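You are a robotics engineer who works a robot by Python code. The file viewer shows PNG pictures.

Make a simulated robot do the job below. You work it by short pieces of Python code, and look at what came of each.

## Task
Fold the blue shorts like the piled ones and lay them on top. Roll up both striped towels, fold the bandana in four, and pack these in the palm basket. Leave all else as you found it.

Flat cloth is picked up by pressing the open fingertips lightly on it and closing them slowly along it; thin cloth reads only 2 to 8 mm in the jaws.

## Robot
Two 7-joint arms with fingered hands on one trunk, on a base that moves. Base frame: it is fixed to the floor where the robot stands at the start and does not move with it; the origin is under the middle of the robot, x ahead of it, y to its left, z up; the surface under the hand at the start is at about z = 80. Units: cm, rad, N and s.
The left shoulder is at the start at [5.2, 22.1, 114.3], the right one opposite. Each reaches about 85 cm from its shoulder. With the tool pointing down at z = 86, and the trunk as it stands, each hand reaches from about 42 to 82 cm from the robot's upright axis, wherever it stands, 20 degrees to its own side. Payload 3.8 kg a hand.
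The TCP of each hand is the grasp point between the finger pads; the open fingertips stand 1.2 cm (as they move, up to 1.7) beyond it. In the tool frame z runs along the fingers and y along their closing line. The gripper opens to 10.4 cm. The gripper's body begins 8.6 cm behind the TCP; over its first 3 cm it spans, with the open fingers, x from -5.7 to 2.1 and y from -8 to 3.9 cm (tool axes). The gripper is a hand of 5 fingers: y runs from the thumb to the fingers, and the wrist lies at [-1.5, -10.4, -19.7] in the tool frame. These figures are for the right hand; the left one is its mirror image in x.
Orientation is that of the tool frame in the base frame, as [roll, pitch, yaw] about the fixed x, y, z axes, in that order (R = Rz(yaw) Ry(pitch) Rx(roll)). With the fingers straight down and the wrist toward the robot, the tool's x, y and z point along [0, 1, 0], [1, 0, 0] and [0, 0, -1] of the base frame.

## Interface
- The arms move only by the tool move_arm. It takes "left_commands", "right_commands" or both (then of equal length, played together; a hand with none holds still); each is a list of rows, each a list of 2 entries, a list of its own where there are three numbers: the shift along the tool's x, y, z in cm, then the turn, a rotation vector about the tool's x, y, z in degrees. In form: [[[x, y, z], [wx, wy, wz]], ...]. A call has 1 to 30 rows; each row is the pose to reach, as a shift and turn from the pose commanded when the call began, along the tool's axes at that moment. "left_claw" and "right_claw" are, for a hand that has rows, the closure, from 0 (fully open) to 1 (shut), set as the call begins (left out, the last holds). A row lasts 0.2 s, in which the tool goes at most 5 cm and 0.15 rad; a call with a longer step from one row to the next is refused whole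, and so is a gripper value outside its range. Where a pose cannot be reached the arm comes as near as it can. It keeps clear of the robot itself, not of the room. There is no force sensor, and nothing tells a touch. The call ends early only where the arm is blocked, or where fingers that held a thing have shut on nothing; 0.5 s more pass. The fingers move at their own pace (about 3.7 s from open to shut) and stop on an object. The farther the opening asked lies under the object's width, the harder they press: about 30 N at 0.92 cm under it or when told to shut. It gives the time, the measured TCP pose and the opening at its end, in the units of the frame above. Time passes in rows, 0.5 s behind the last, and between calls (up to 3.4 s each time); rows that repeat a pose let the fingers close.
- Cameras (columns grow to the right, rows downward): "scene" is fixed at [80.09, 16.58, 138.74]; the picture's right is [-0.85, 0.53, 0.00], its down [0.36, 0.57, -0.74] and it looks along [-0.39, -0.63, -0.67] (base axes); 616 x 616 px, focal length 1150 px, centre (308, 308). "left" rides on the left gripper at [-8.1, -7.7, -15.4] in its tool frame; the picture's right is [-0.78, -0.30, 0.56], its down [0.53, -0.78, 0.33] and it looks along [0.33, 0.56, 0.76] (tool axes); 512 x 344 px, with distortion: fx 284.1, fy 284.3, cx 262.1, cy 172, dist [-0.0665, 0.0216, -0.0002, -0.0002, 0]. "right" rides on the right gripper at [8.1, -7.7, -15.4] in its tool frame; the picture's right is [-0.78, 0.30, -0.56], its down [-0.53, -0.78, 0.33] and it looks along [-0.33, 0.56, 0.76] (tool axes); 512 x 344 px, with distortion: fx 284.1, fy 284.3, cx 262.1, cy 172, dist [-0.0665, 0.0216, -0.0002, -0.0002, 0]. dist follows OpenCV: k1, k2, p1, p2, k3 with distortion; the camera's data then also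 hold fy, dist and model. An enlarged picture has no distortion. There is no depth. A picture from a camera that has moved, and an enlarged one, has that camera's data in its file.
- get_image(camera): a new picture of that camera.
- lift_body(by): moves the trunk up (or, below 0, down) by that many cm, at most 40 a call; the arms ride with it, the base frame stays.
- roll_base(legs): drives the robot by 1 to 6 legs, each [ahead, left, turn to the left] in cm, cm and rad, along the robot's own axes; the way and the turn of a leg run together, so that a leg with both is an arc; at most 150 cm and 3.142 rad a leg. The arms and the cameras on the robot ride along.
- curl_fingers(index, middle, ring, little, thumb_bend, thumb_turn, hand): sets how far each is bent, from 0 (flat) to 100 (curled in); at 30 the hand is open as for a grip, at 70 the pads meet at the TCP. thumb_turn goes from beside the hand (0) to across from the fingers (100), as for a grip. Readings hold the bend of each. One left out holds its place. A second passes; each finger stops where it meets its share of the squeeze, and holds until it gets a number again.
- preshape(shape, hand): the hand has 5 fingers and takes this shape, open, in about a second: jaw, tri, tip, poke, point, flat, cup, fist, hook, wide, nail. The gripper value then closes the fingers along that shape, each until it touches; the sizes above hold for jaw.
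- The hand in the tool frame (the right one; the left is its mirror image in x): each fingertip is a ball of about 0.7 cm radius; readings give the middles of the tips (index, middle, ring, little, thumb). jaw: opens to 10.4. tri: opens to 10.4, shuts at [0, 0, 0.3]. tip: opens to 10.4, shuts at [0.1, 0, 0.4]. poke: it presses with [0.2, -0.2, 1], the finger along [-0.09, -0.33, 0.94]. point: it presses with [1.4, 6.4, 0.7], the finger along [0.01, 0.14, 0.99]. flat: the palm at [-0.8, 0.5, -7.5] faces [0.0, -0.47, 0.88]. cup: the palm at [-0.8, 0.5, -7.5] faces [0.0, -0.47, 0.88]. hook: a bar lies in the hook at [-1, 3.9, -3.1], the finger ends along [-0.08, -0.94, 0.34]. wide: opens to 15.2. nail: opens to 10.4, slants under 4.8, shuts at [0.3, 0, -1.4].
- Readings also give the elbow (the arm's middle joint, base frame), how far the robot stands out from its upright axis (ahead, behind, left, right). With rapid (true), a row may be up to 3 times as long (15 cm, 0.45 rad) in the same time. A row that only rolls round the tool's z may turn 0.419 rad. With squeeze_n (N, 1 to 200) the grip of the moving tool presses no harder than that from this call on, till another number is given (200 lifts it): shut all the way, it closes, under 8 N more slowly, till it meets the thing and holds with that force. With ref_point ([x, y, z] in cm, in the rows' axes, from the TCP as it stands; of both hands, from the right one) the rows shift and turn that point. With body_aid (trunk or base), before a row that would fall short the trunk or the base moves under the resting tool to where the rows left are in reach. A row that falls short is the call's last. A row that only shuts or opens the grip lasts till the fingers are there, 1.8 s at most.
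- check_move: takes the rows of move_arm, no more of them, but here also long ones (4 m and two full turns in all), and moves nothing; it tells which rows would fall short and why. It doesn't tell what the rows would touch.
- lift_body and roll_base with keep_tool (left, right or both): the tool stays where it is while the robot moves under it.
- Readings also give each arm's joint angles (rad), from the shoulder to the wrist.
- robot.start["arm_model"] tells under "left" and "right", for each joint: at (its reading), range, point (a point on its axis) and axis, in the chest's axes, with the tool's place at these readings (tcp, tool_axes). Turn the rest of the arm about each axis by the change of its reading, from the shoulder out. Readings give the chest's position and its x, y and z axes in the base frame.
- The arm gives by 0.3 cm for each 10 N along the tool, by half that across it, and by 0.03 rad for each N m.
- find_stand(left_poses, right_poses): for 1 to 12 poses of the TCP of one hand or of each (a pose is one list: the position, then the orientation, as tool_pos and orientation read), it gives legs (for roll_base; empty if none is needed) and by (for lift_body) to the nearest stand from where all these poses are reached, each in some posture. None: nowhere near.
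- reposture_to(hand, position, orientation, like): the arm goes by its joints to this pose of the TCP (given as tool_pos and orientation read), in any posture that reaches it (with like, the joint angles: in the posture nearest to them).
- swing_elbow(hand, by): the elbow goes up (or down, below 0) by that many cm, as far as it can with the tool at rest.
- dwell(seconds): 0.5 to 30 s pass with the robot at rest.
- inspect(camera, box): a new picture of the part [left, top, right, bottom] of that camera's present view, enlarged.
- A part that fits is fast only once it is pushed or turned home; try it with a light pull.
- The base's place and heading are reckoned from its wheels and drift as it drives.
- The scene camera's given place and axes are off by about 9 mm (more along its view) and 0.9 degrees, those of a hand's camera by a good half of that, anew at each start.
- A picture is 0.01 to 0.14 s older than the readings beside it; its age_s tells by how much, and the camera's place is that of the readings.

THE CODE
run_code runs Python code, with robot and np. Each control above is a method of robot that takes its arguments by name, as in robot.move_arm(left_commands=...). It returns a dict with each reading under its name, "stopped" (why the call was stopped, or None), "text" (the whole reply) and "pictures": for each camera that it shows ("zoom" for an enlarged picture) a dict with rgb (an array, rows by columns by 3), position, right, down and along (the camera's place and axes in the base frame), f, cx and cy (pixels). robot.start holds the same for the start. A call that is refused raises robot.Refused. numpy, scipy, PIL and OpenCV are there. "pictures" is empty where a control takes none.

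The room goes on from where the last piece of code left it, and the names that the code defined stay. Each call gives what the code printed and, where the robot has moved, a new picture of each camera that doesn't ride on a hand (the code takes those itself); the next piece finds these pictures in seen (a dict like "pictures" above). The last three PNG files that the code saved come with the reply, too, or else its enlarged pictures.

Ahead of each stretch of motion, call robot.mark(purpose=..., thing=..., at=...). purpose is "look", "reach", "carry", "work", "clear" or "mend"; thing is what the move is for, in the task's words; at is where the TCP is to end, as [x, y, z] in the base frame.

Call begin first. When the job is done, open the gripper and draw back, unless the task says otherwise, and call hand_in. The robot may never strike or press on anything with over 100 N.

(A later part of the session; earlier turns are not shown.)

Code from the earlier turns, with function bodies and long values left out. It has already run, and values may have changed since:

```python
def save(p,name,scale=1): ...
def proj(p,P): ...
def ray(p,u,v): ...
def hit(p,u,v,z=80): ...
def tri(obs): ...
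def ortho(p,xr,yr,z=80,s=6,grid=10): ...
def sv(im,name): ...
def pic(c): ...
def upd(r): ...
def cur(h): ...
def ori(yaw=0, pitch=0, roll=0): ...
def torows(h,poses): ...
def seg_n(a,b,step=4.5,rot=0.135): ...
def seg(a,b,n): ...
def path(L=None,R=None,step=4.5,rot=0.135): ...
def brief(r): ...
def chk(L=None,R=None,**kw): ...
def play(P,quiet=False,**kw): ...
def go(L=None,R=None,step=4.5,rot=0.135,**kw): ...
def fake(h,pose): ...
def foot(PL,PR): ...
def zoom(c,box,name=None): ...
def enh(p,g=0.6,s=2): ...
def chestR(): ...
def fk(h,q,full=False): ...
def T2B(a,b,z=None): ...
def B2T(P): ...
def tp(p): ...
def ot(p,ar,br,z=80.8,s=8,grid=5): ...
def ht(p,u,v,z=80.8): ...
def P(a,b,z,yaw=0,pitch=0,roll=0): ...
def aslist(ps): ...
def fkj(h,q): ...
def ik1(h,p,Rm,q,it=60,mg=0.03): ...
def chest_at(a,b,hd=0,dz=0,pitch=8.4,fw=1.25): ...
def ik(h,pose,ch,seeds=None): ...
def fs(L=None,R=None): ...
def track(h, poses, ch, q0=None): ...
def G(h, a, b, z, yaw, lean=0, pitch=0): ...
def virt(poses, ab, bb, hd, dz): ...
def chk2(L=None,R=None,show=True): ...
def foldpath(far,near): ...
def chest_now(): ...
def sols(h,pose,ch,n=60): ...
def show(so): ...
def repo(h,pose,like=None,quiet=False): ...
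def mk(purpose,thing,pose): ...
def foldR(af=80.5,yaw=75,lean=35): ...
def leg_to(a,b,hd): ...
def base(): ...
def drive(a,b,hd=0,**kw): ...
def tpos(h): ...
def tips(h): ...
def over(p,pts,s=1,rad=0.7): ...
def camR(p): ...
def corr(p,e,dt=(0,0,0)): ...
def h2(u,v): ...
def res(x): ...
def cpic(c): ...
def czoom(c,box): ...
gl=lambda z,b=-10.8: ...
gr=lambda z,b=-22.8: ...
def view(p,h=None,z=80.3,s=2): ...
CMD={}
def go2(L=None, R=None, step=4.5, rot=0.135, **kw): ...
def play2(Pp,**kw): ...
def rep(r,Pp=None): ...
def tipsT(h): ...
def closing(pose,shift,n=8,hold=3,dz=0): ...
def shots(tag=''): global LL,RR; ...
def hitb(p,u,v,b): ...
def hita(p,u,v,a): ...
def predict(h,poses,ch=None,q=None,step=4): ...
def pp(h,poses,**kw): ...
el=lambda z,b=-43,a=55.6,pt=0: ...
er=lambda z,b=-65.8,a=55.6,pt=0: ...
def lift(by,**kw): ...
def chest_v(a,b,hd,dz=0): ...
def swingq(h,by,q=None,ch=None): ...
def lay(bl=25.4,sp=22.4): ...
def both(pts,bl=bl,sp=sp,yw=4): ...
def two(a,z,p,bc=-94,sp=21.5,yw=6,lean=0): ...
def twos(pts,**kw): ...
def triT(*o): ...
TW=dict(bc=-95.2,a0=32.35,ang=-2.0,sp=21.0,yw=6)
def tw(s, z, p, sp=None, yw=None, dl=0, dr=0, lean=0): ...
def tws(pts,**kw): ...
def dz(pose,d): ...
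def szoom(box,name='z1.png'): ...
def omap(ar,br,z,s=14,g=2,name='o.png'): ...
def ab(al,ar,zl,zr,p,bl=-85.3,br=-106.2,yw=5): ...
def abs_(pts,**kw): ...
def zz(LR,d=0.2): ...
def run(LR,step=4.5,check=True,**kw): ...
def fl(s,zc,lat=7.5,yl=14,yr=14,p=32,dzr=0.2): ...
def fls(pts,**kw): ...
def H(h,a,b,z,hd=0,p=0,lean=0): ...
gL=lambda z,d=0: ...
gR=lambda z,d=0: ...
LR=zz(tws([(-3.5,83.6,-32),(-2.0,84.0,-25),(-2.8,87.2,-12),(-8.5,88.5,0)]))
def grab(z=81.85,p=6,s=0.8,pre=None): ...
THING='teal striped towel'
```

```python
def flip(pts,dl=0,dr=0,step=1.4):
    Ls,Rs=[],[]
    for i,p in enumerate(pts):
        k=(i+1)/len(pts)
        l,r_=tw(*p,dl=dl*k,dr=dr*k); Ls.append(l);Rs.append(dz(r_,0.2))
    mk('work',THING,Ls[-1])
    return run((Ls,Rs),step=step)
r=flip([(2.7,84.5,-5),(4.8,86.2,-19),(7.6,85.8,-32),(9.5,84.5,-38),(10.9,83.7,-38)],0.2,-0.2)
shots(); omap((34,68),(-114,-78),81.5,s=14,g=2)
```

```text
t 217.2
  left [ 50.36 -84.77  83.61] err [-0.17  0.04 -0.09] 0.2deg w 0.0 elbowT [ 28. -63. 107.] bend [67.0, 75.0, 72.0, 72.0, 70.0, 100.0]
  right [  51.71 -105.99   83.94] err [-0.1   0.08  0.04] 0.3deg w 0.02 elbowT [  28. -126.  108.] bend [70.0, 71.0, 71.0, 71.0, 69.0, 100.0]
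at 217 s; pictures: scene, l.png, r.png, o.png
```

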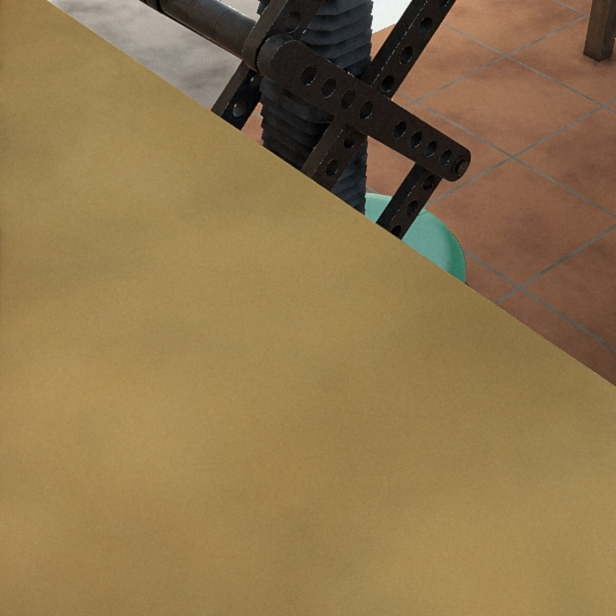

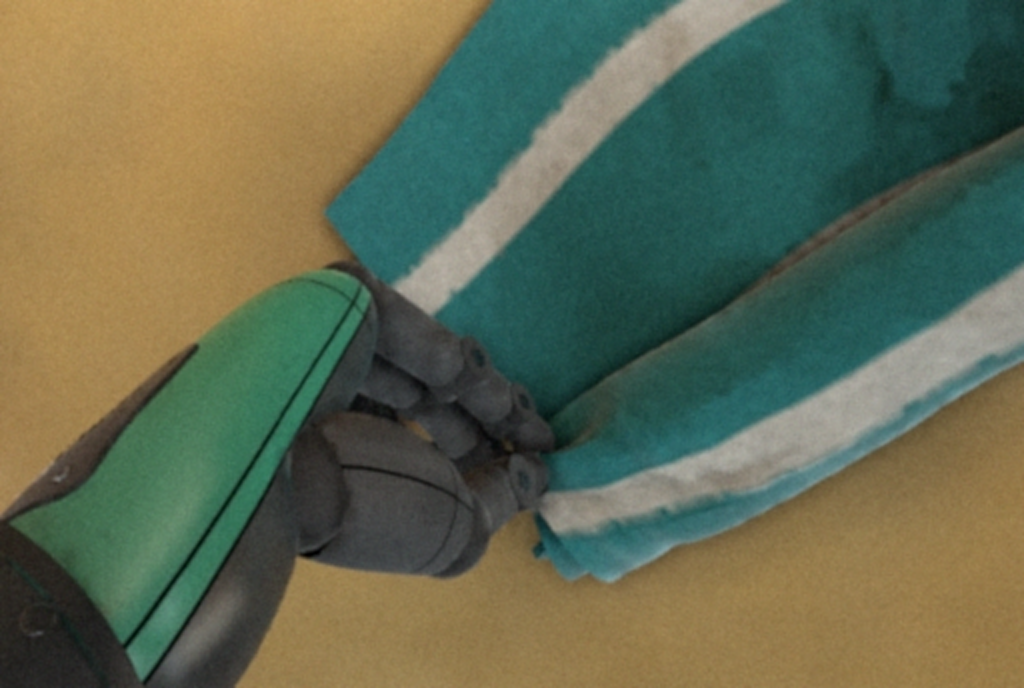

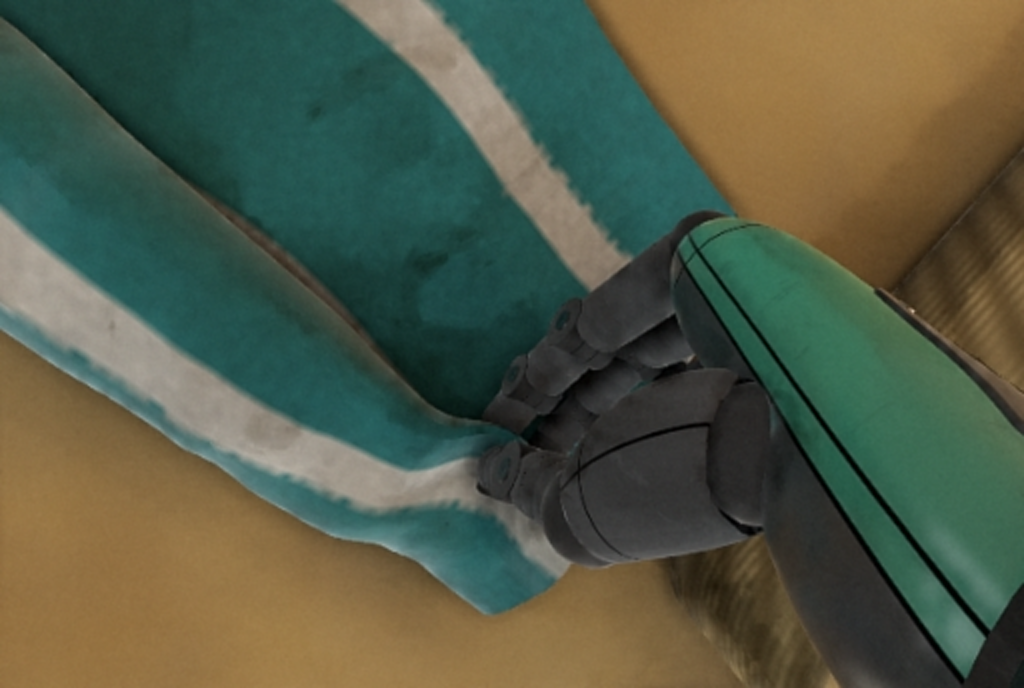

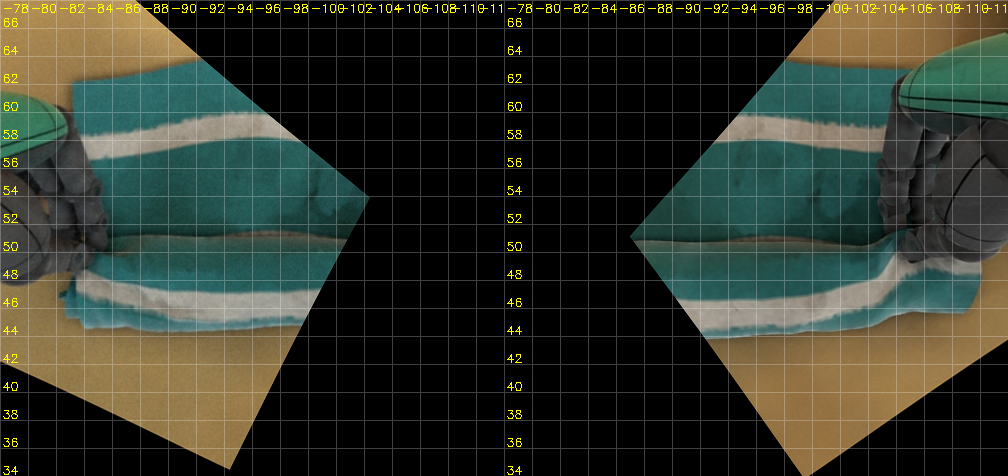

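```python
def letgo(s,z,nxt,claw=.69):
    LR=zz(tws([(s+0.9,z+0.2,-32),(s+2.4,z+0.6,-25),(s+1.6,z+3.8,-12)]))
    TW.update(nxt); l,r_=tw(1.8,88.6,3)
    LR=(LR[0]+[l],LR[1]+[dz(r_,0.2)])
    mk('clear',THING,l)
    return run(LR,step=[.25,.8,1.6,2.2],left_claw=claw,right_claw=claw)
r=letgo(10.9,83.7,dict(a0=45.3,ang=3,bc=-96.7))
shots(); omap((38,72),(-114,-78),82,s=14,g=2)
```

```text
t 220.4
  left [ 46.52 -85.86  88.4 ] err [-0.02  0.11 -0.2 ] 0.1deg w 3.32 elbowT [ 22. -54. 107.] bend [58.0, 58.0, 57.0, 58.0, 57.0, 100.0]
  right [  47.63 -107.18   88.71] err [-0.03  0.06 -0.09] 0.4deg w 3.3 elbowT [  20. -139.  108.] bend [58.0, 58.0, 58.0, 58.0, 57.0, 100.0]
at 220 s; pictures: scene, l.png, r.png, o.png
```

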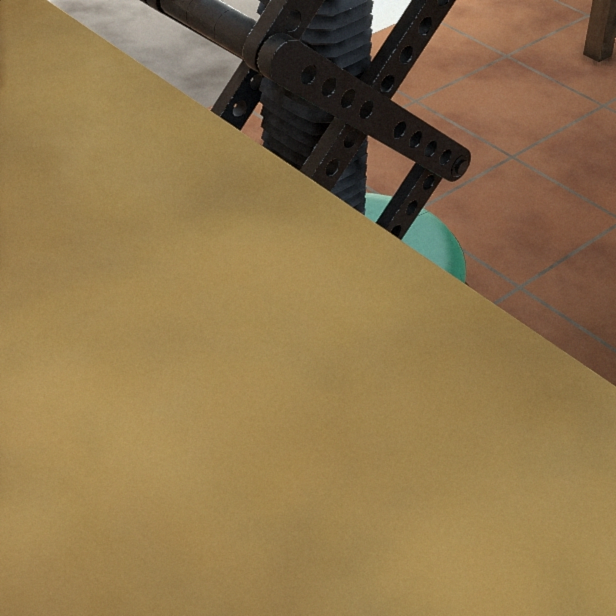

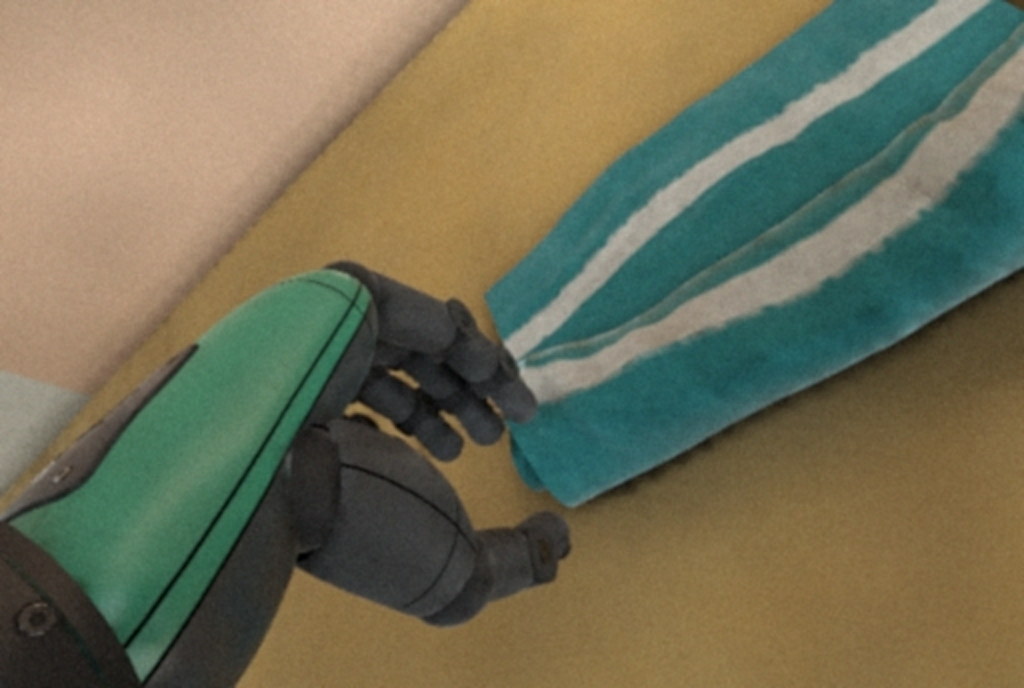

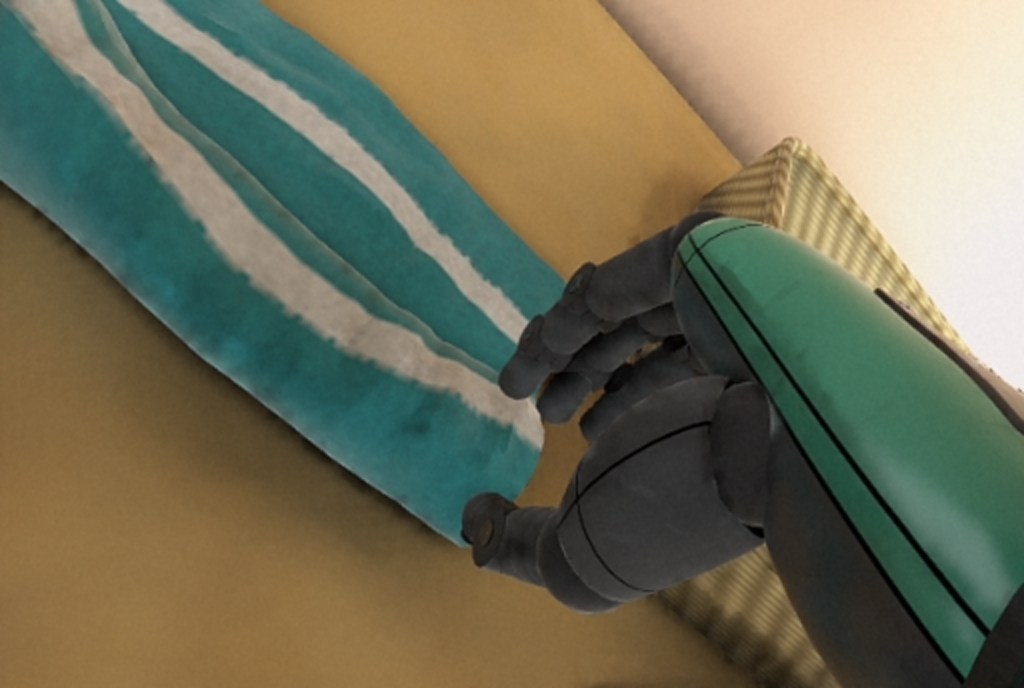

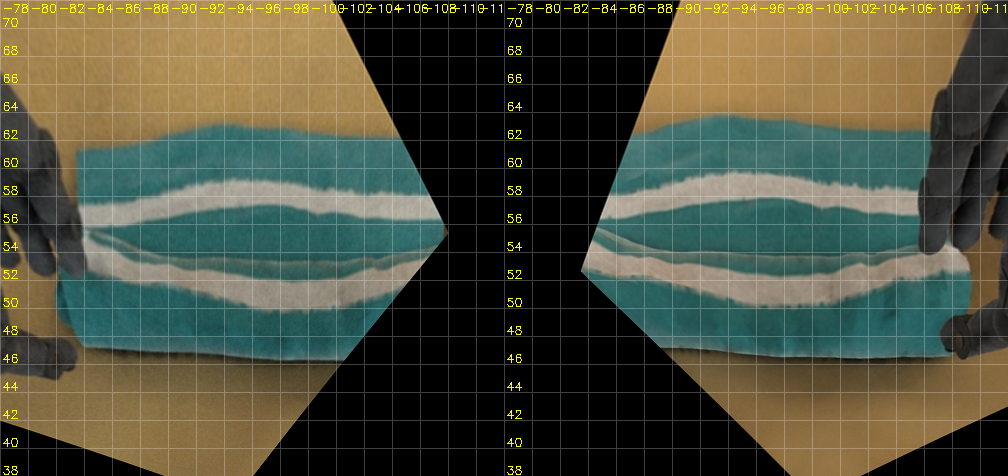

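```python
TW.update(a0=46.8,ang=-1,bc=-96.9)
r=grab(z=82.15,p=7,s=0.9)
shots()
```

```text
t 222.1
  left [ 47.79 -86.29  82.68] err [-0.1  -0.02  0.53] 0.5deg w 3.3 elbowT [ 21. -54. 105.] bend [58.0, 58.0, 57.0, 58.0, 57.0, 100.0]
  right [  47.48 -107.39   82.99] err [-0.04  0.18  0.59] 0.9deg w 3.32 elbowT [  19. -138.  105.] bend [58.0, 58.0, 58.0, 58.0, 57.0, 100.0]
t 224.0
  left [ 49.09 -86.43  82.84] err [-0.09 -0.03  0.69] 0.7deg w 0.49 elbowT [ 22. -55. 105.] bend [68.0, 70.0, 71.0, 71.0, 66.0, 100.0]
  right [  48.68 -107.29   83.15] err [-0.13  0.19  0.75] 0.8deg w 0.37 elbowT [  19. -138.  105.] bend [68.0, 70.0, 70.0, 71.0, 69.0, 100.0]
at 224 s; pictures: scene, l.png, r.png
```

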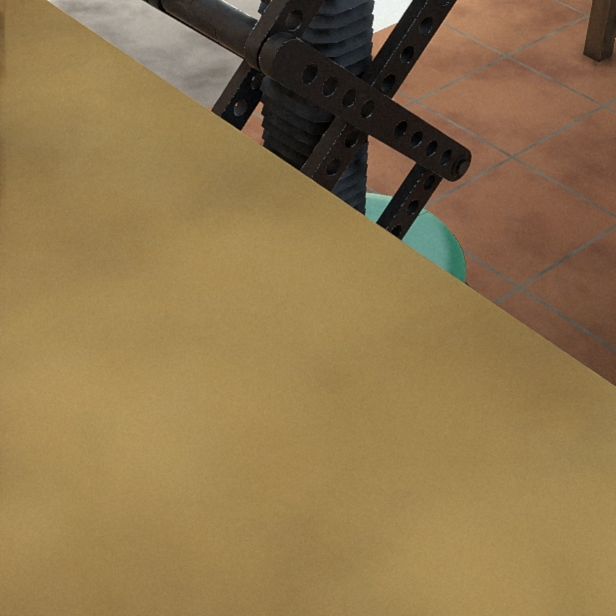

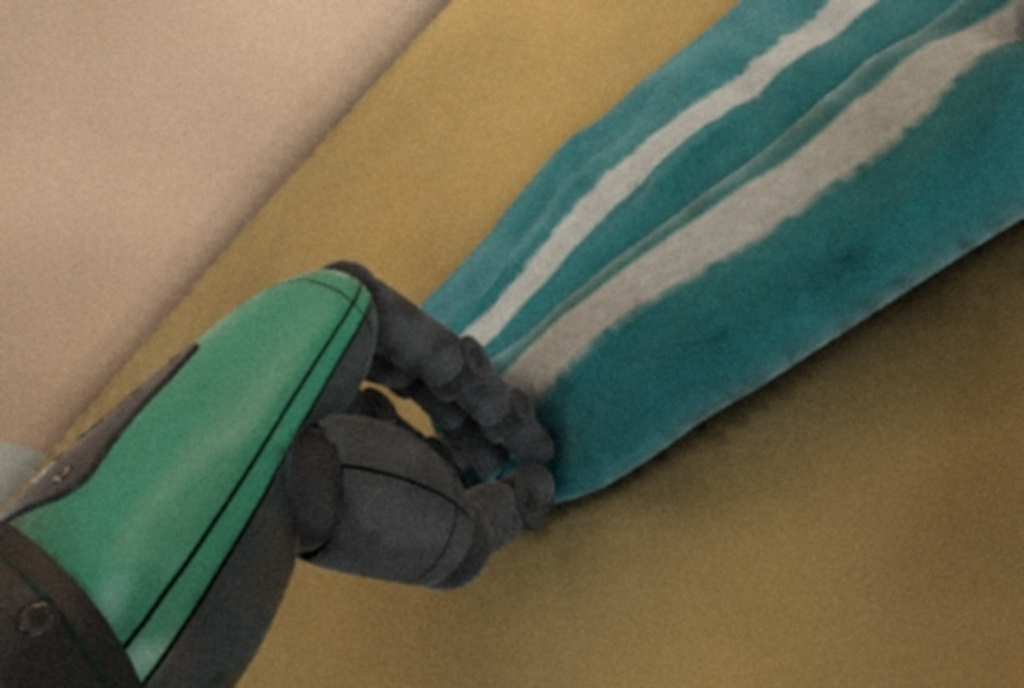

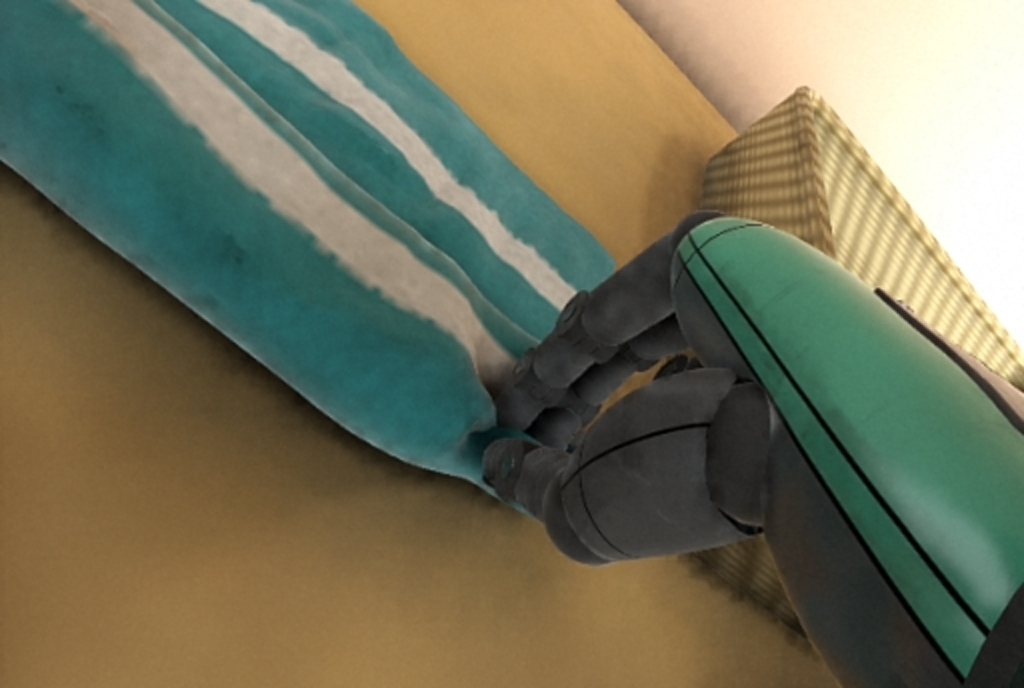

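```python
r=flip([(2.8,84.7,-4),(4.9,86.4,-18)],-0.15,0.15)
shots()
```

```text
t 225.6
  left [ 51.69 -86.26  86.29] err [-0.04  0.08 -0.11] 0.3deg w 0.0 elbowT [ 27. -59. 108.] bend [71.0, 68.0, 72.0, 72.0, 71.0, 100.0]
  right [  51.65 -107.57   86.59] err [-0.02  0.06 -0.01] 0.5deg w 0.31 elbowT [  25. -133.  108.] bend [68.0, 70.0, 71.0, 71.0, 70.0, 100.0]
at 226 s; pictures: scene, l.png, r.png
```

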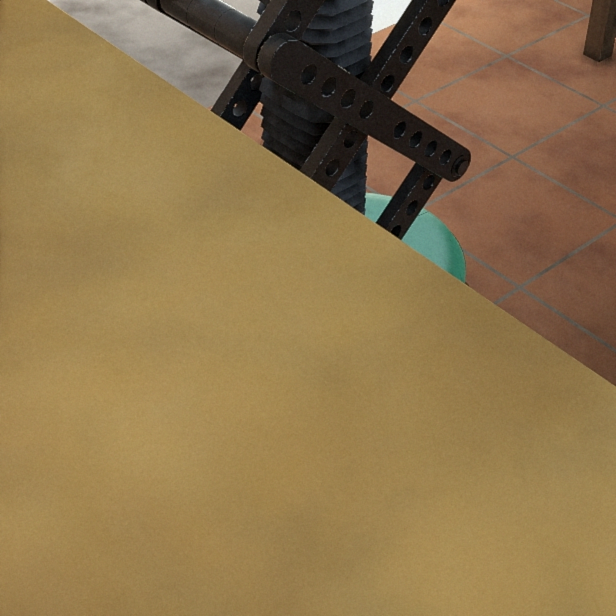

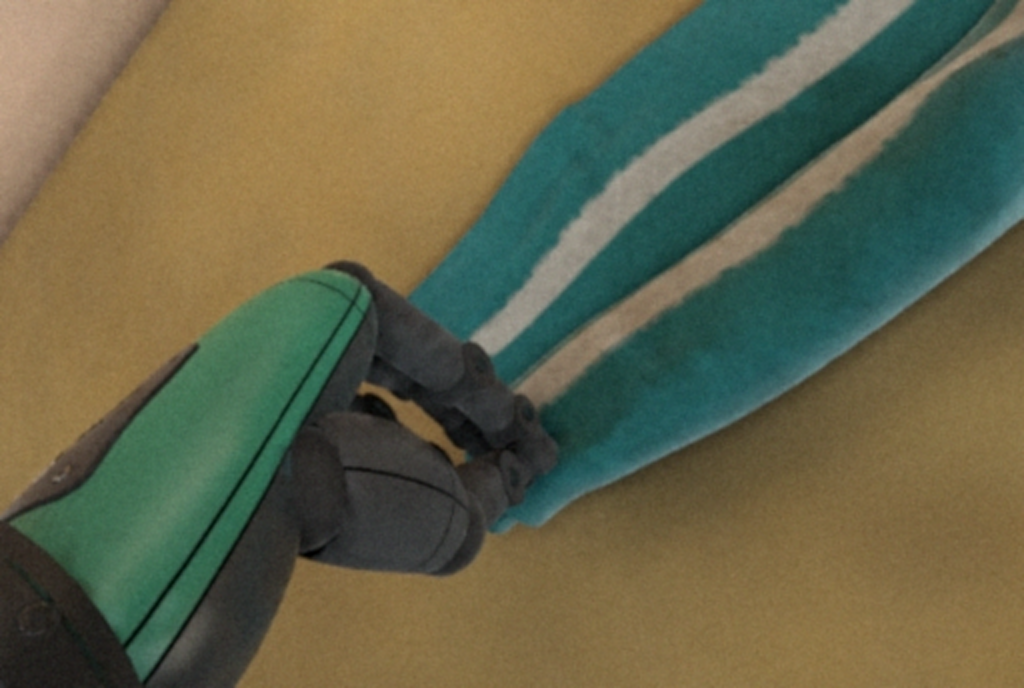

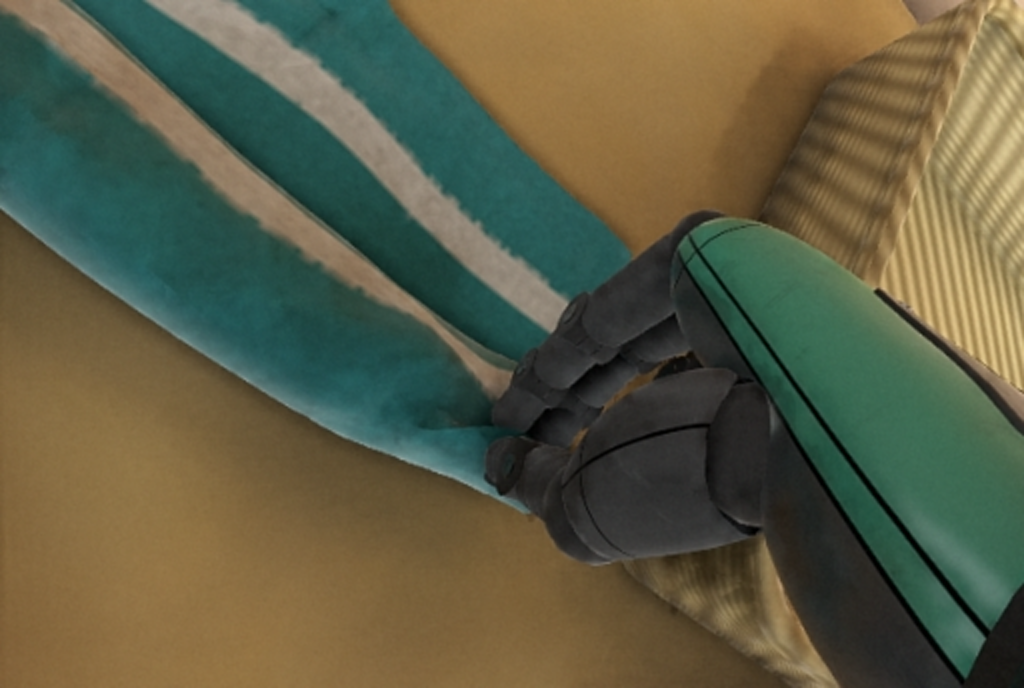

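```python
z=czoom('left',[200,170,340,290]); sv(enh(z,0.7,1.5),'z1.png')
omap((38,72),(-114,-78),83.5,s=14,g=2)
print(tipsT('left'))
```

```text
[[ 51.77 -86.94  85.88]
 [ 52.56 -85.22  85.5 ]
 [ 51.96 -83.47  86.2 ]
 [ 52.65 -82.03  87.29]
 [ 51.82 -86.05  86.32]]
at 226 s; pictures: z1.png, o.png
```

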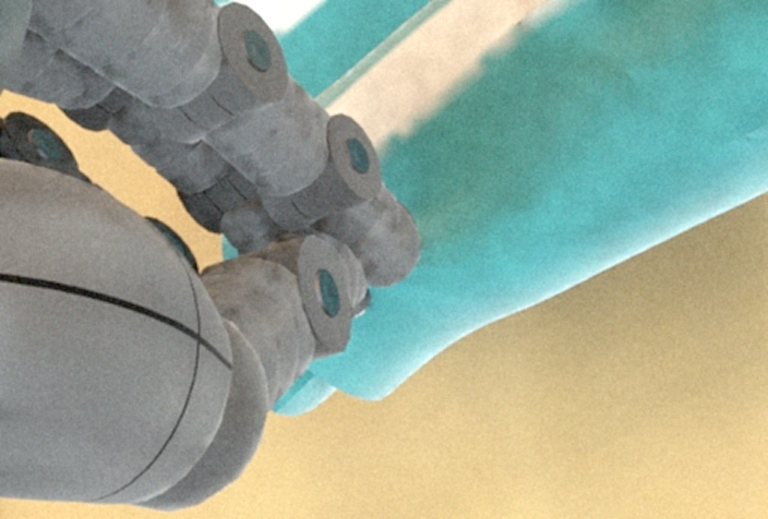

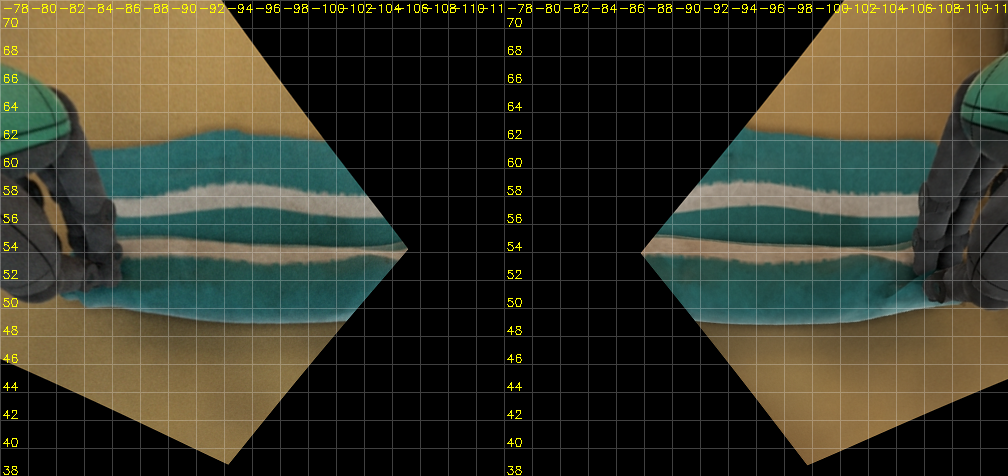

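```python
Ls,Rs=[],[]
for p,d in [((7.6,86.0,-32),0.3),((9.5,84.8,-38),0.4),((11.0,84.0,-38),0.45)]:
    l,r_=tw(*p,dl=-d,dr=d);Ls.append(l);Rs.append(dz(r_,0.2))
mk('work',THING,Ls[-1])
r=run((Ls,Rs),step=1.4)
shots(); omap((38,72),(-114,-78),82.5,s=14,g=2)
```

```text
t 227.9
  left [ 57.36 -86.43  83.89] err [-0.18  0.01 -0.11] 0.2deg w 0.0 elbowT [ 30. -75. 110.] bend [71.0, 67.0, 72.0, 72.0, 74.0, 100.0]
  right [  58.02 -107.65   84.27] err [-0.04  0.1   0.07] 0.3deg w 0.31 elbowT [  30. -119.  110.] bend [68.0, 70.0, 71.0, 71.0, 70.0, 100.0]
at 228 s; pictures: scene, l.png, r.png, o.png
```

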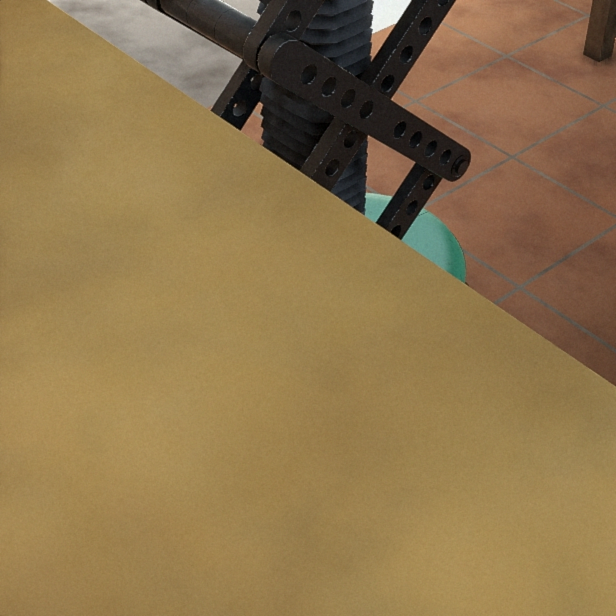

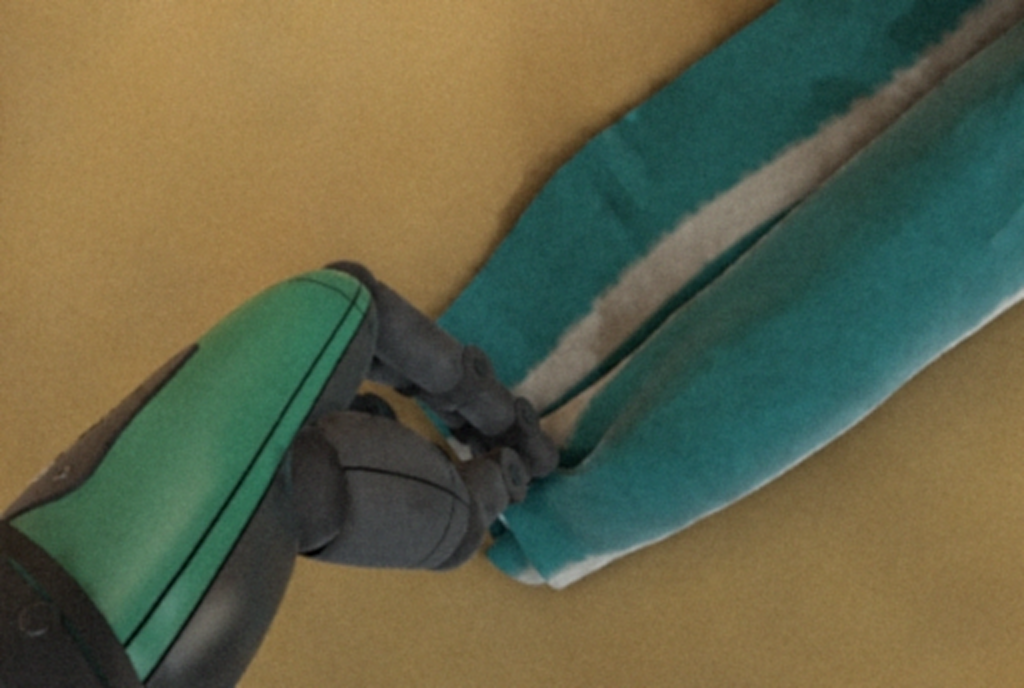

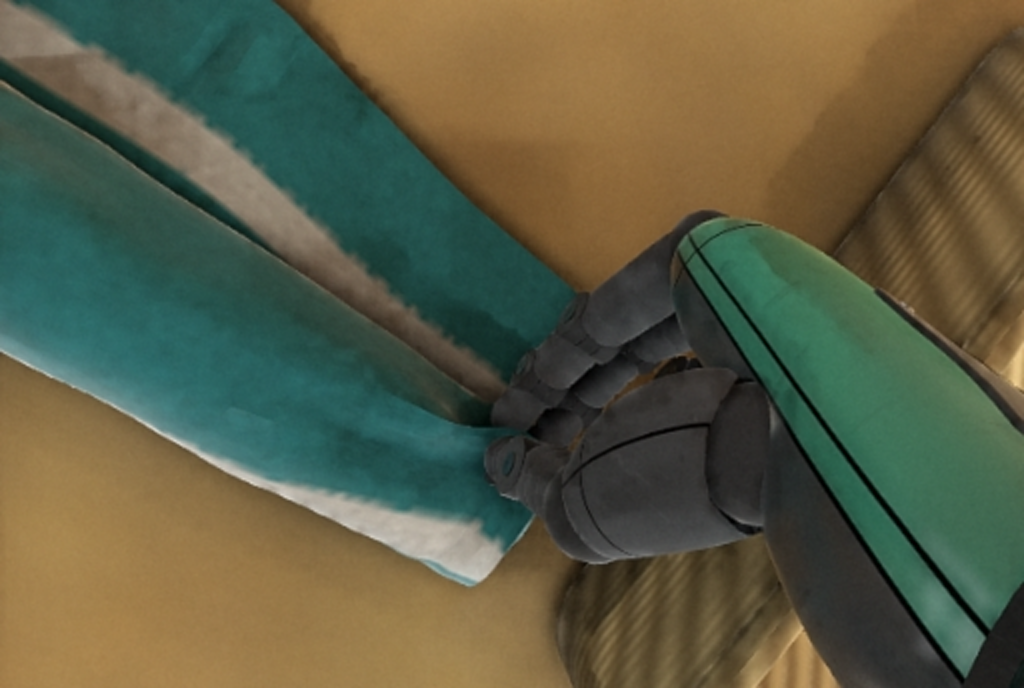

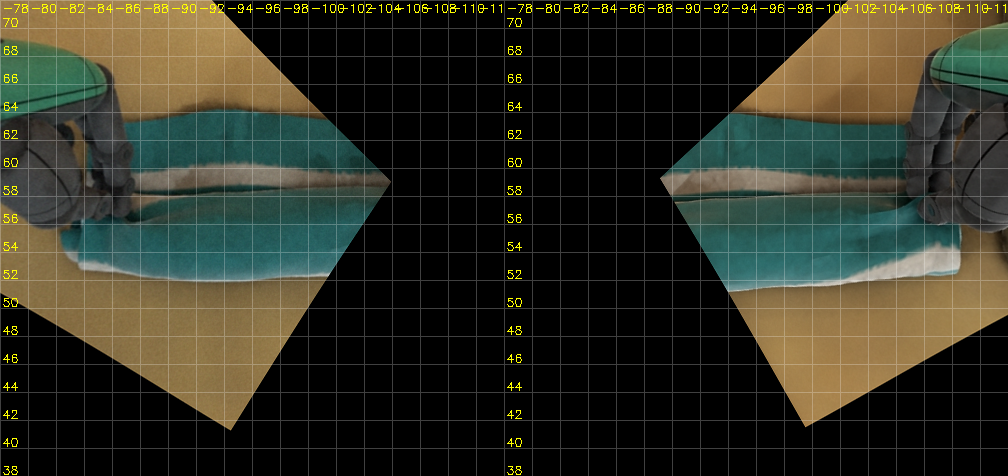

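```python
TW.update(a0=46.8,ang=1.4)
r=letgo(11.0,84.0,dict(a0=53.3,ang=1,bc=-96.7),claw=.62)
shots(); omap((42,76),(-114,-78),82.3,s=14,g=2)
```

```text
t 231.2
  left [ 54.75 -86.01  88.42] err [-0.17  0.01 -0.18] 0.2deg w 3.86 elbowT [ 25. -57. 109.] bend [55.0, 55.0, 55.0, 55.0, 56.0, 100.0]
  right [  55.21 -107.26   88.86] err [-0.07  0.06  0.06] 0.3deg w 4.08 elbowT [  23. -135.  108.] bend [55.0, 55.0, 55.0, 55.0, 54.0, 100.0]
at 231 s; pictures: scene, l.png, r.png, o.png
```

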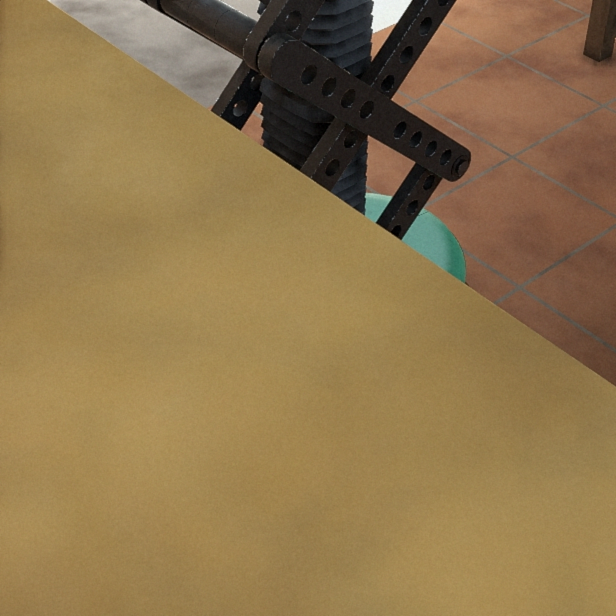

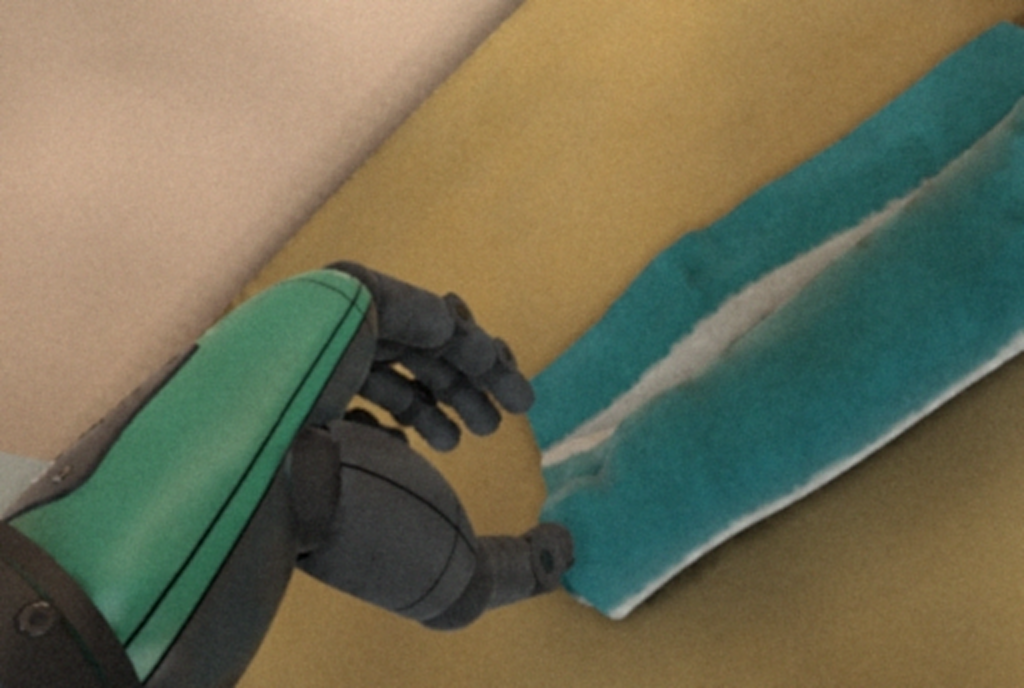

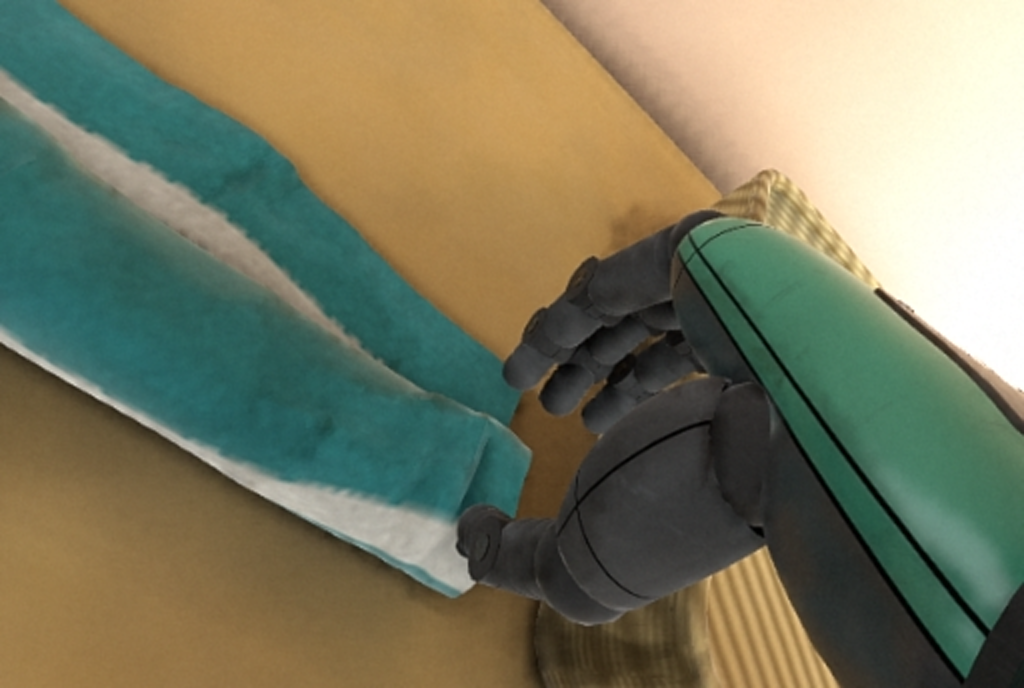

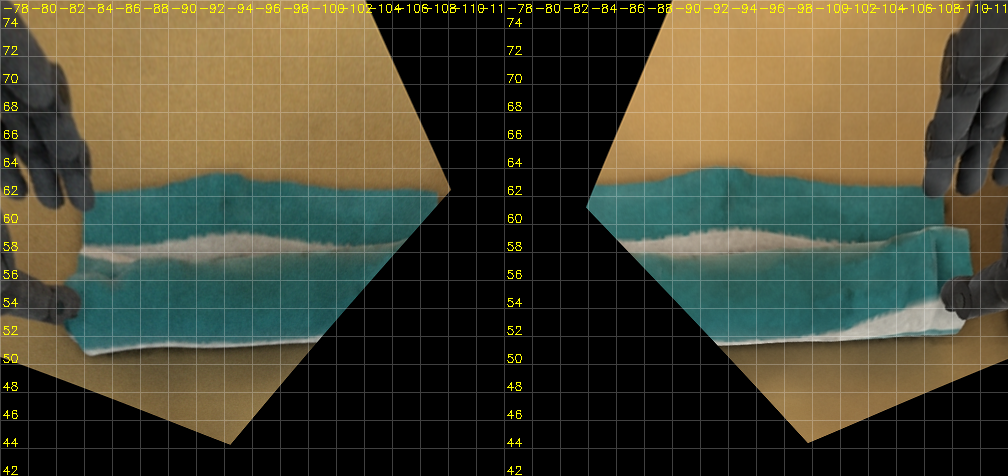

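```python
TW.update(a0=51.6,ang=2.5,bc=-96.7)
def grab(z=81.95,p=12,s=0.6,pre=None,shift=1.6,up=0.35,n=7):
    pts=(pre or [])+[(s,86,p),(s,z+0.9,p),(s,z,p)]
    LR=zz(tws(pts),0.25)
    mk('reach',THING,LR[0][-1])
    run(LR,step=[3]*(len(pts)-2)+[1.6,0.6])
    l,r_=LR[0][-1],LR[1][-1]
    return play2({'left':closing(l,shift,n,1,up),'right':closing(r_,shift,n,1,up)},left_claw=1,right_claw=1)
r=grab()
shots()
```

```text
t 232.8
  left [ 51.59 -86.03  82.42] err [-0.15  0.    0.47] 0.6deg w 3.89 elbowT [ 23. -55. 106.] bend [55.0, 55.0, 55.0, 55.0, 55.0, 100.0]
  right [  52.58 -107.11   82.93] err [-0.08  0.2   0.73] 1.1deg w 4.11 elbowT [  20. -137.  106.] bend [55.0, 55.0, 55.0, 55.0, 53.0, 100.0]
t 235.1
  left [ 53.19 -86.09  82.84] err [-0.15  0.02  0.54] 0.6deg w 1.12 elbowT [ 23. -56. 106.] bend [64.0, 64.0, 69.0, 69.0, 67.0, 100.0]
  right [  54.18 -106.94   83.36] err [-0.07  0.16  0.81] 0.9deg w 0.8 elbowT [  21. -136.  106.] bend [67.0, 68.0, 71.0, 71.0, 64.0, 100.0]
at 236 s; pictures: scene, l.png, r.png
```

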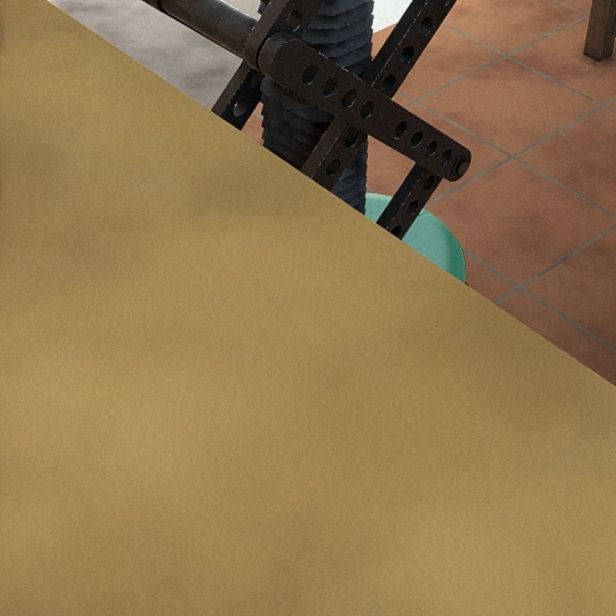

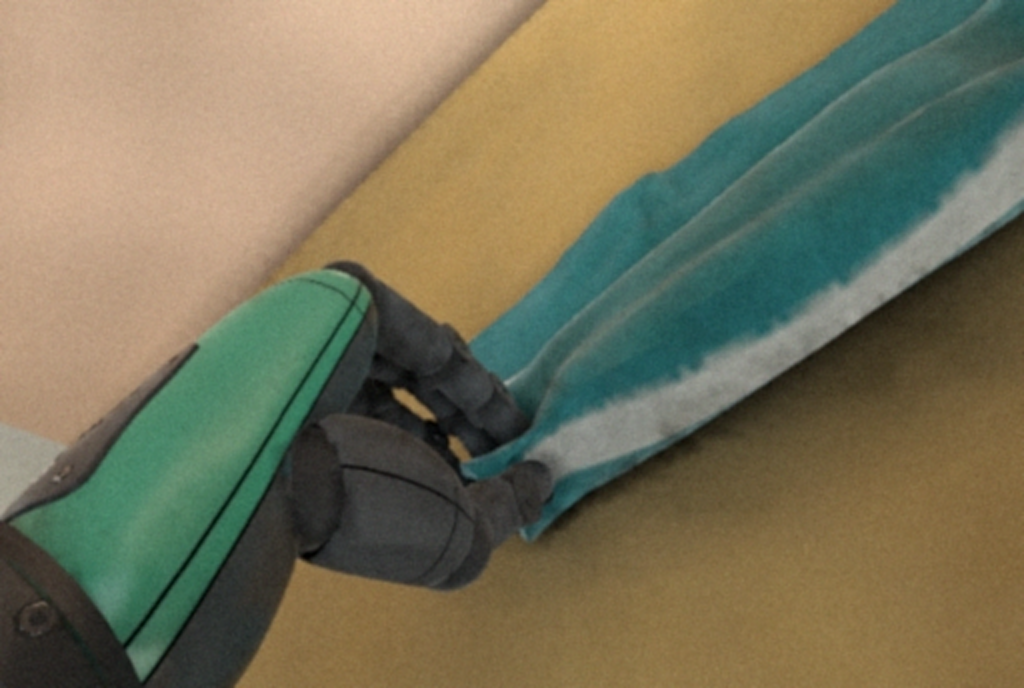

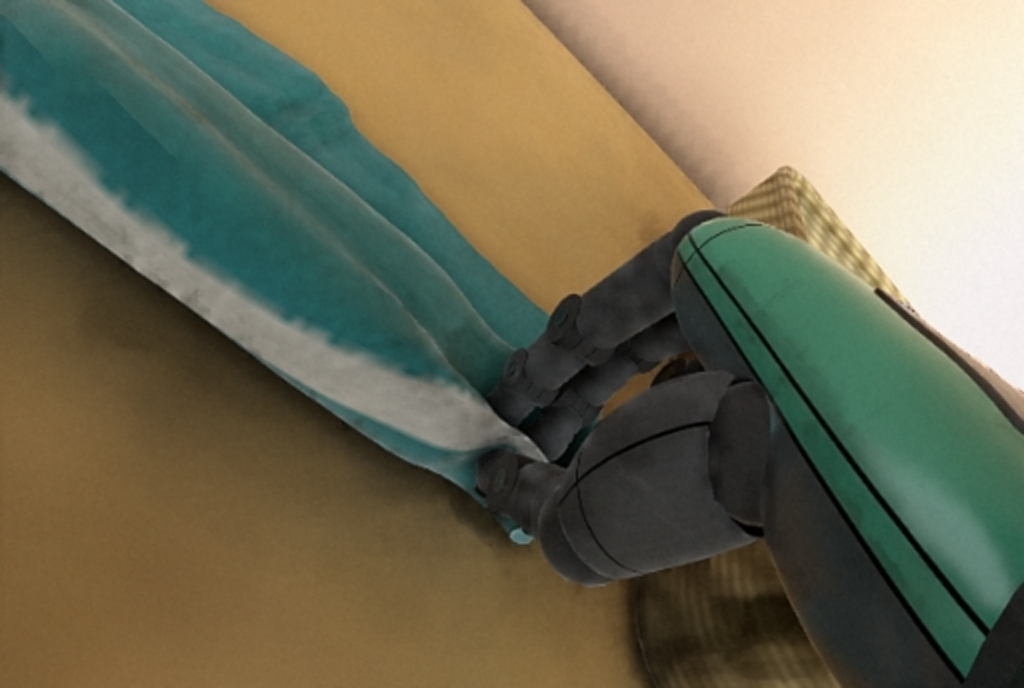

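```python
pts=[(2.9,84.7,0),(5.0,86.3,-16),(7.8,86.0,-31),(10.0,84.8,-40),(11.7,83.7,-44)]
Ls,Rs=zz(tws(pts))
chk2(Ls,Rs)
pp('left',Ls);pp('right',Rs)
```

```text
left hand would fall short: row 4, 5 (row 4: the arm is stretched; short by 1.7 cm and 0.122 rad; the last pose is in reach with the trunk moved by -20.0 cm; with body_aid the robot looks for a place from which the rows are in reach) | right hand would fall short: row 4, 5 (row 4: the arm is stretched; short by 1.9 cm and 0.122 rad; the last pose is in reach with the trunk moved by -20.0 cm; with body_aid the robot l
left [([25, -57, 108], True), ([28, -61, 110], True), ([30, -70, 111], True), ([30, -79, 112], False), ([30, -79, 112], False)] q [ 1.51 -0.12 -1.39  0.07  1.41 -1.48  0.16]
right [([23, -135, 108], True), ([27, -130, 109], True), ([30, -120, 111], True), ([30, -111, 112], False), ([30, -111, 112], False)] q [ 1.52 -0.07 -1.39  0.06  1.4  -1.5   0.03]
at 236 s; pictures: scene
```

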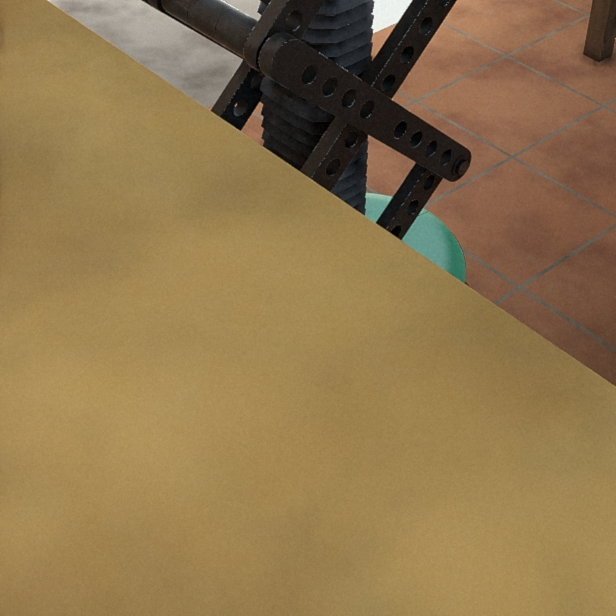

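```python
Ls,Rs=zz(tws([(2.8,84.7,0),(4.1,86.1,-22)]))
mk('work',THING,tw(11.7,83.7,-42)[0])
r=run((Ls,Rs),step=1.4)
r=upd(robot.roll_base(legs=[[4.5,0.15,0]])); CMD.clear(); print(r['stopped'],base(),tpos('left'),tpos('right'))
Ls,Rs=zz(tws([(10.2,84.9,-36),(11.7,83.7,-42)]))
chk2(Ls,Rs)
shots()
```

```text
t 237.8
  left [ 55.16 -85.88  85.94] err [-0.08  0.01 -0.16] 0.1deg w 0.27 elbowT [ 28. -62. 109.] bend [61.0, 69.0, 71.0, 71.0, 74.0, 100.0]
  right [  56.14 -107.05   86.24] err [-0.02  0.11 -0.06] 0.3deg w 0.0 elbowT [  28. -129.  109.] bend [64.0, 71.0, 72.0, 72.0, 68.0, 100.0]
None (np.float64(1.88), np.float64(-94.42), np.float64(0.4)) [ 59.66 -85.69  85.89] [  60.65 -106.91   86.25]
left hand would fall short: row 2 (row 2: the arm is stretched; short by 0.9 cm and 0.052 rad; the last pose is in reach with the trunk moved by -15.0 cm; with body_aid the robot looks for a place from which the rows are in reach) | right hand would fall short: row 2 (row 2: the arm is stretched; short by 1.1 cm and 0.052 rad; the last pose is in reach with the trunk moved by -15.0 cm; with body_aid the robot looks f
at 240 s; pictures: scene, l.png, r.png
```

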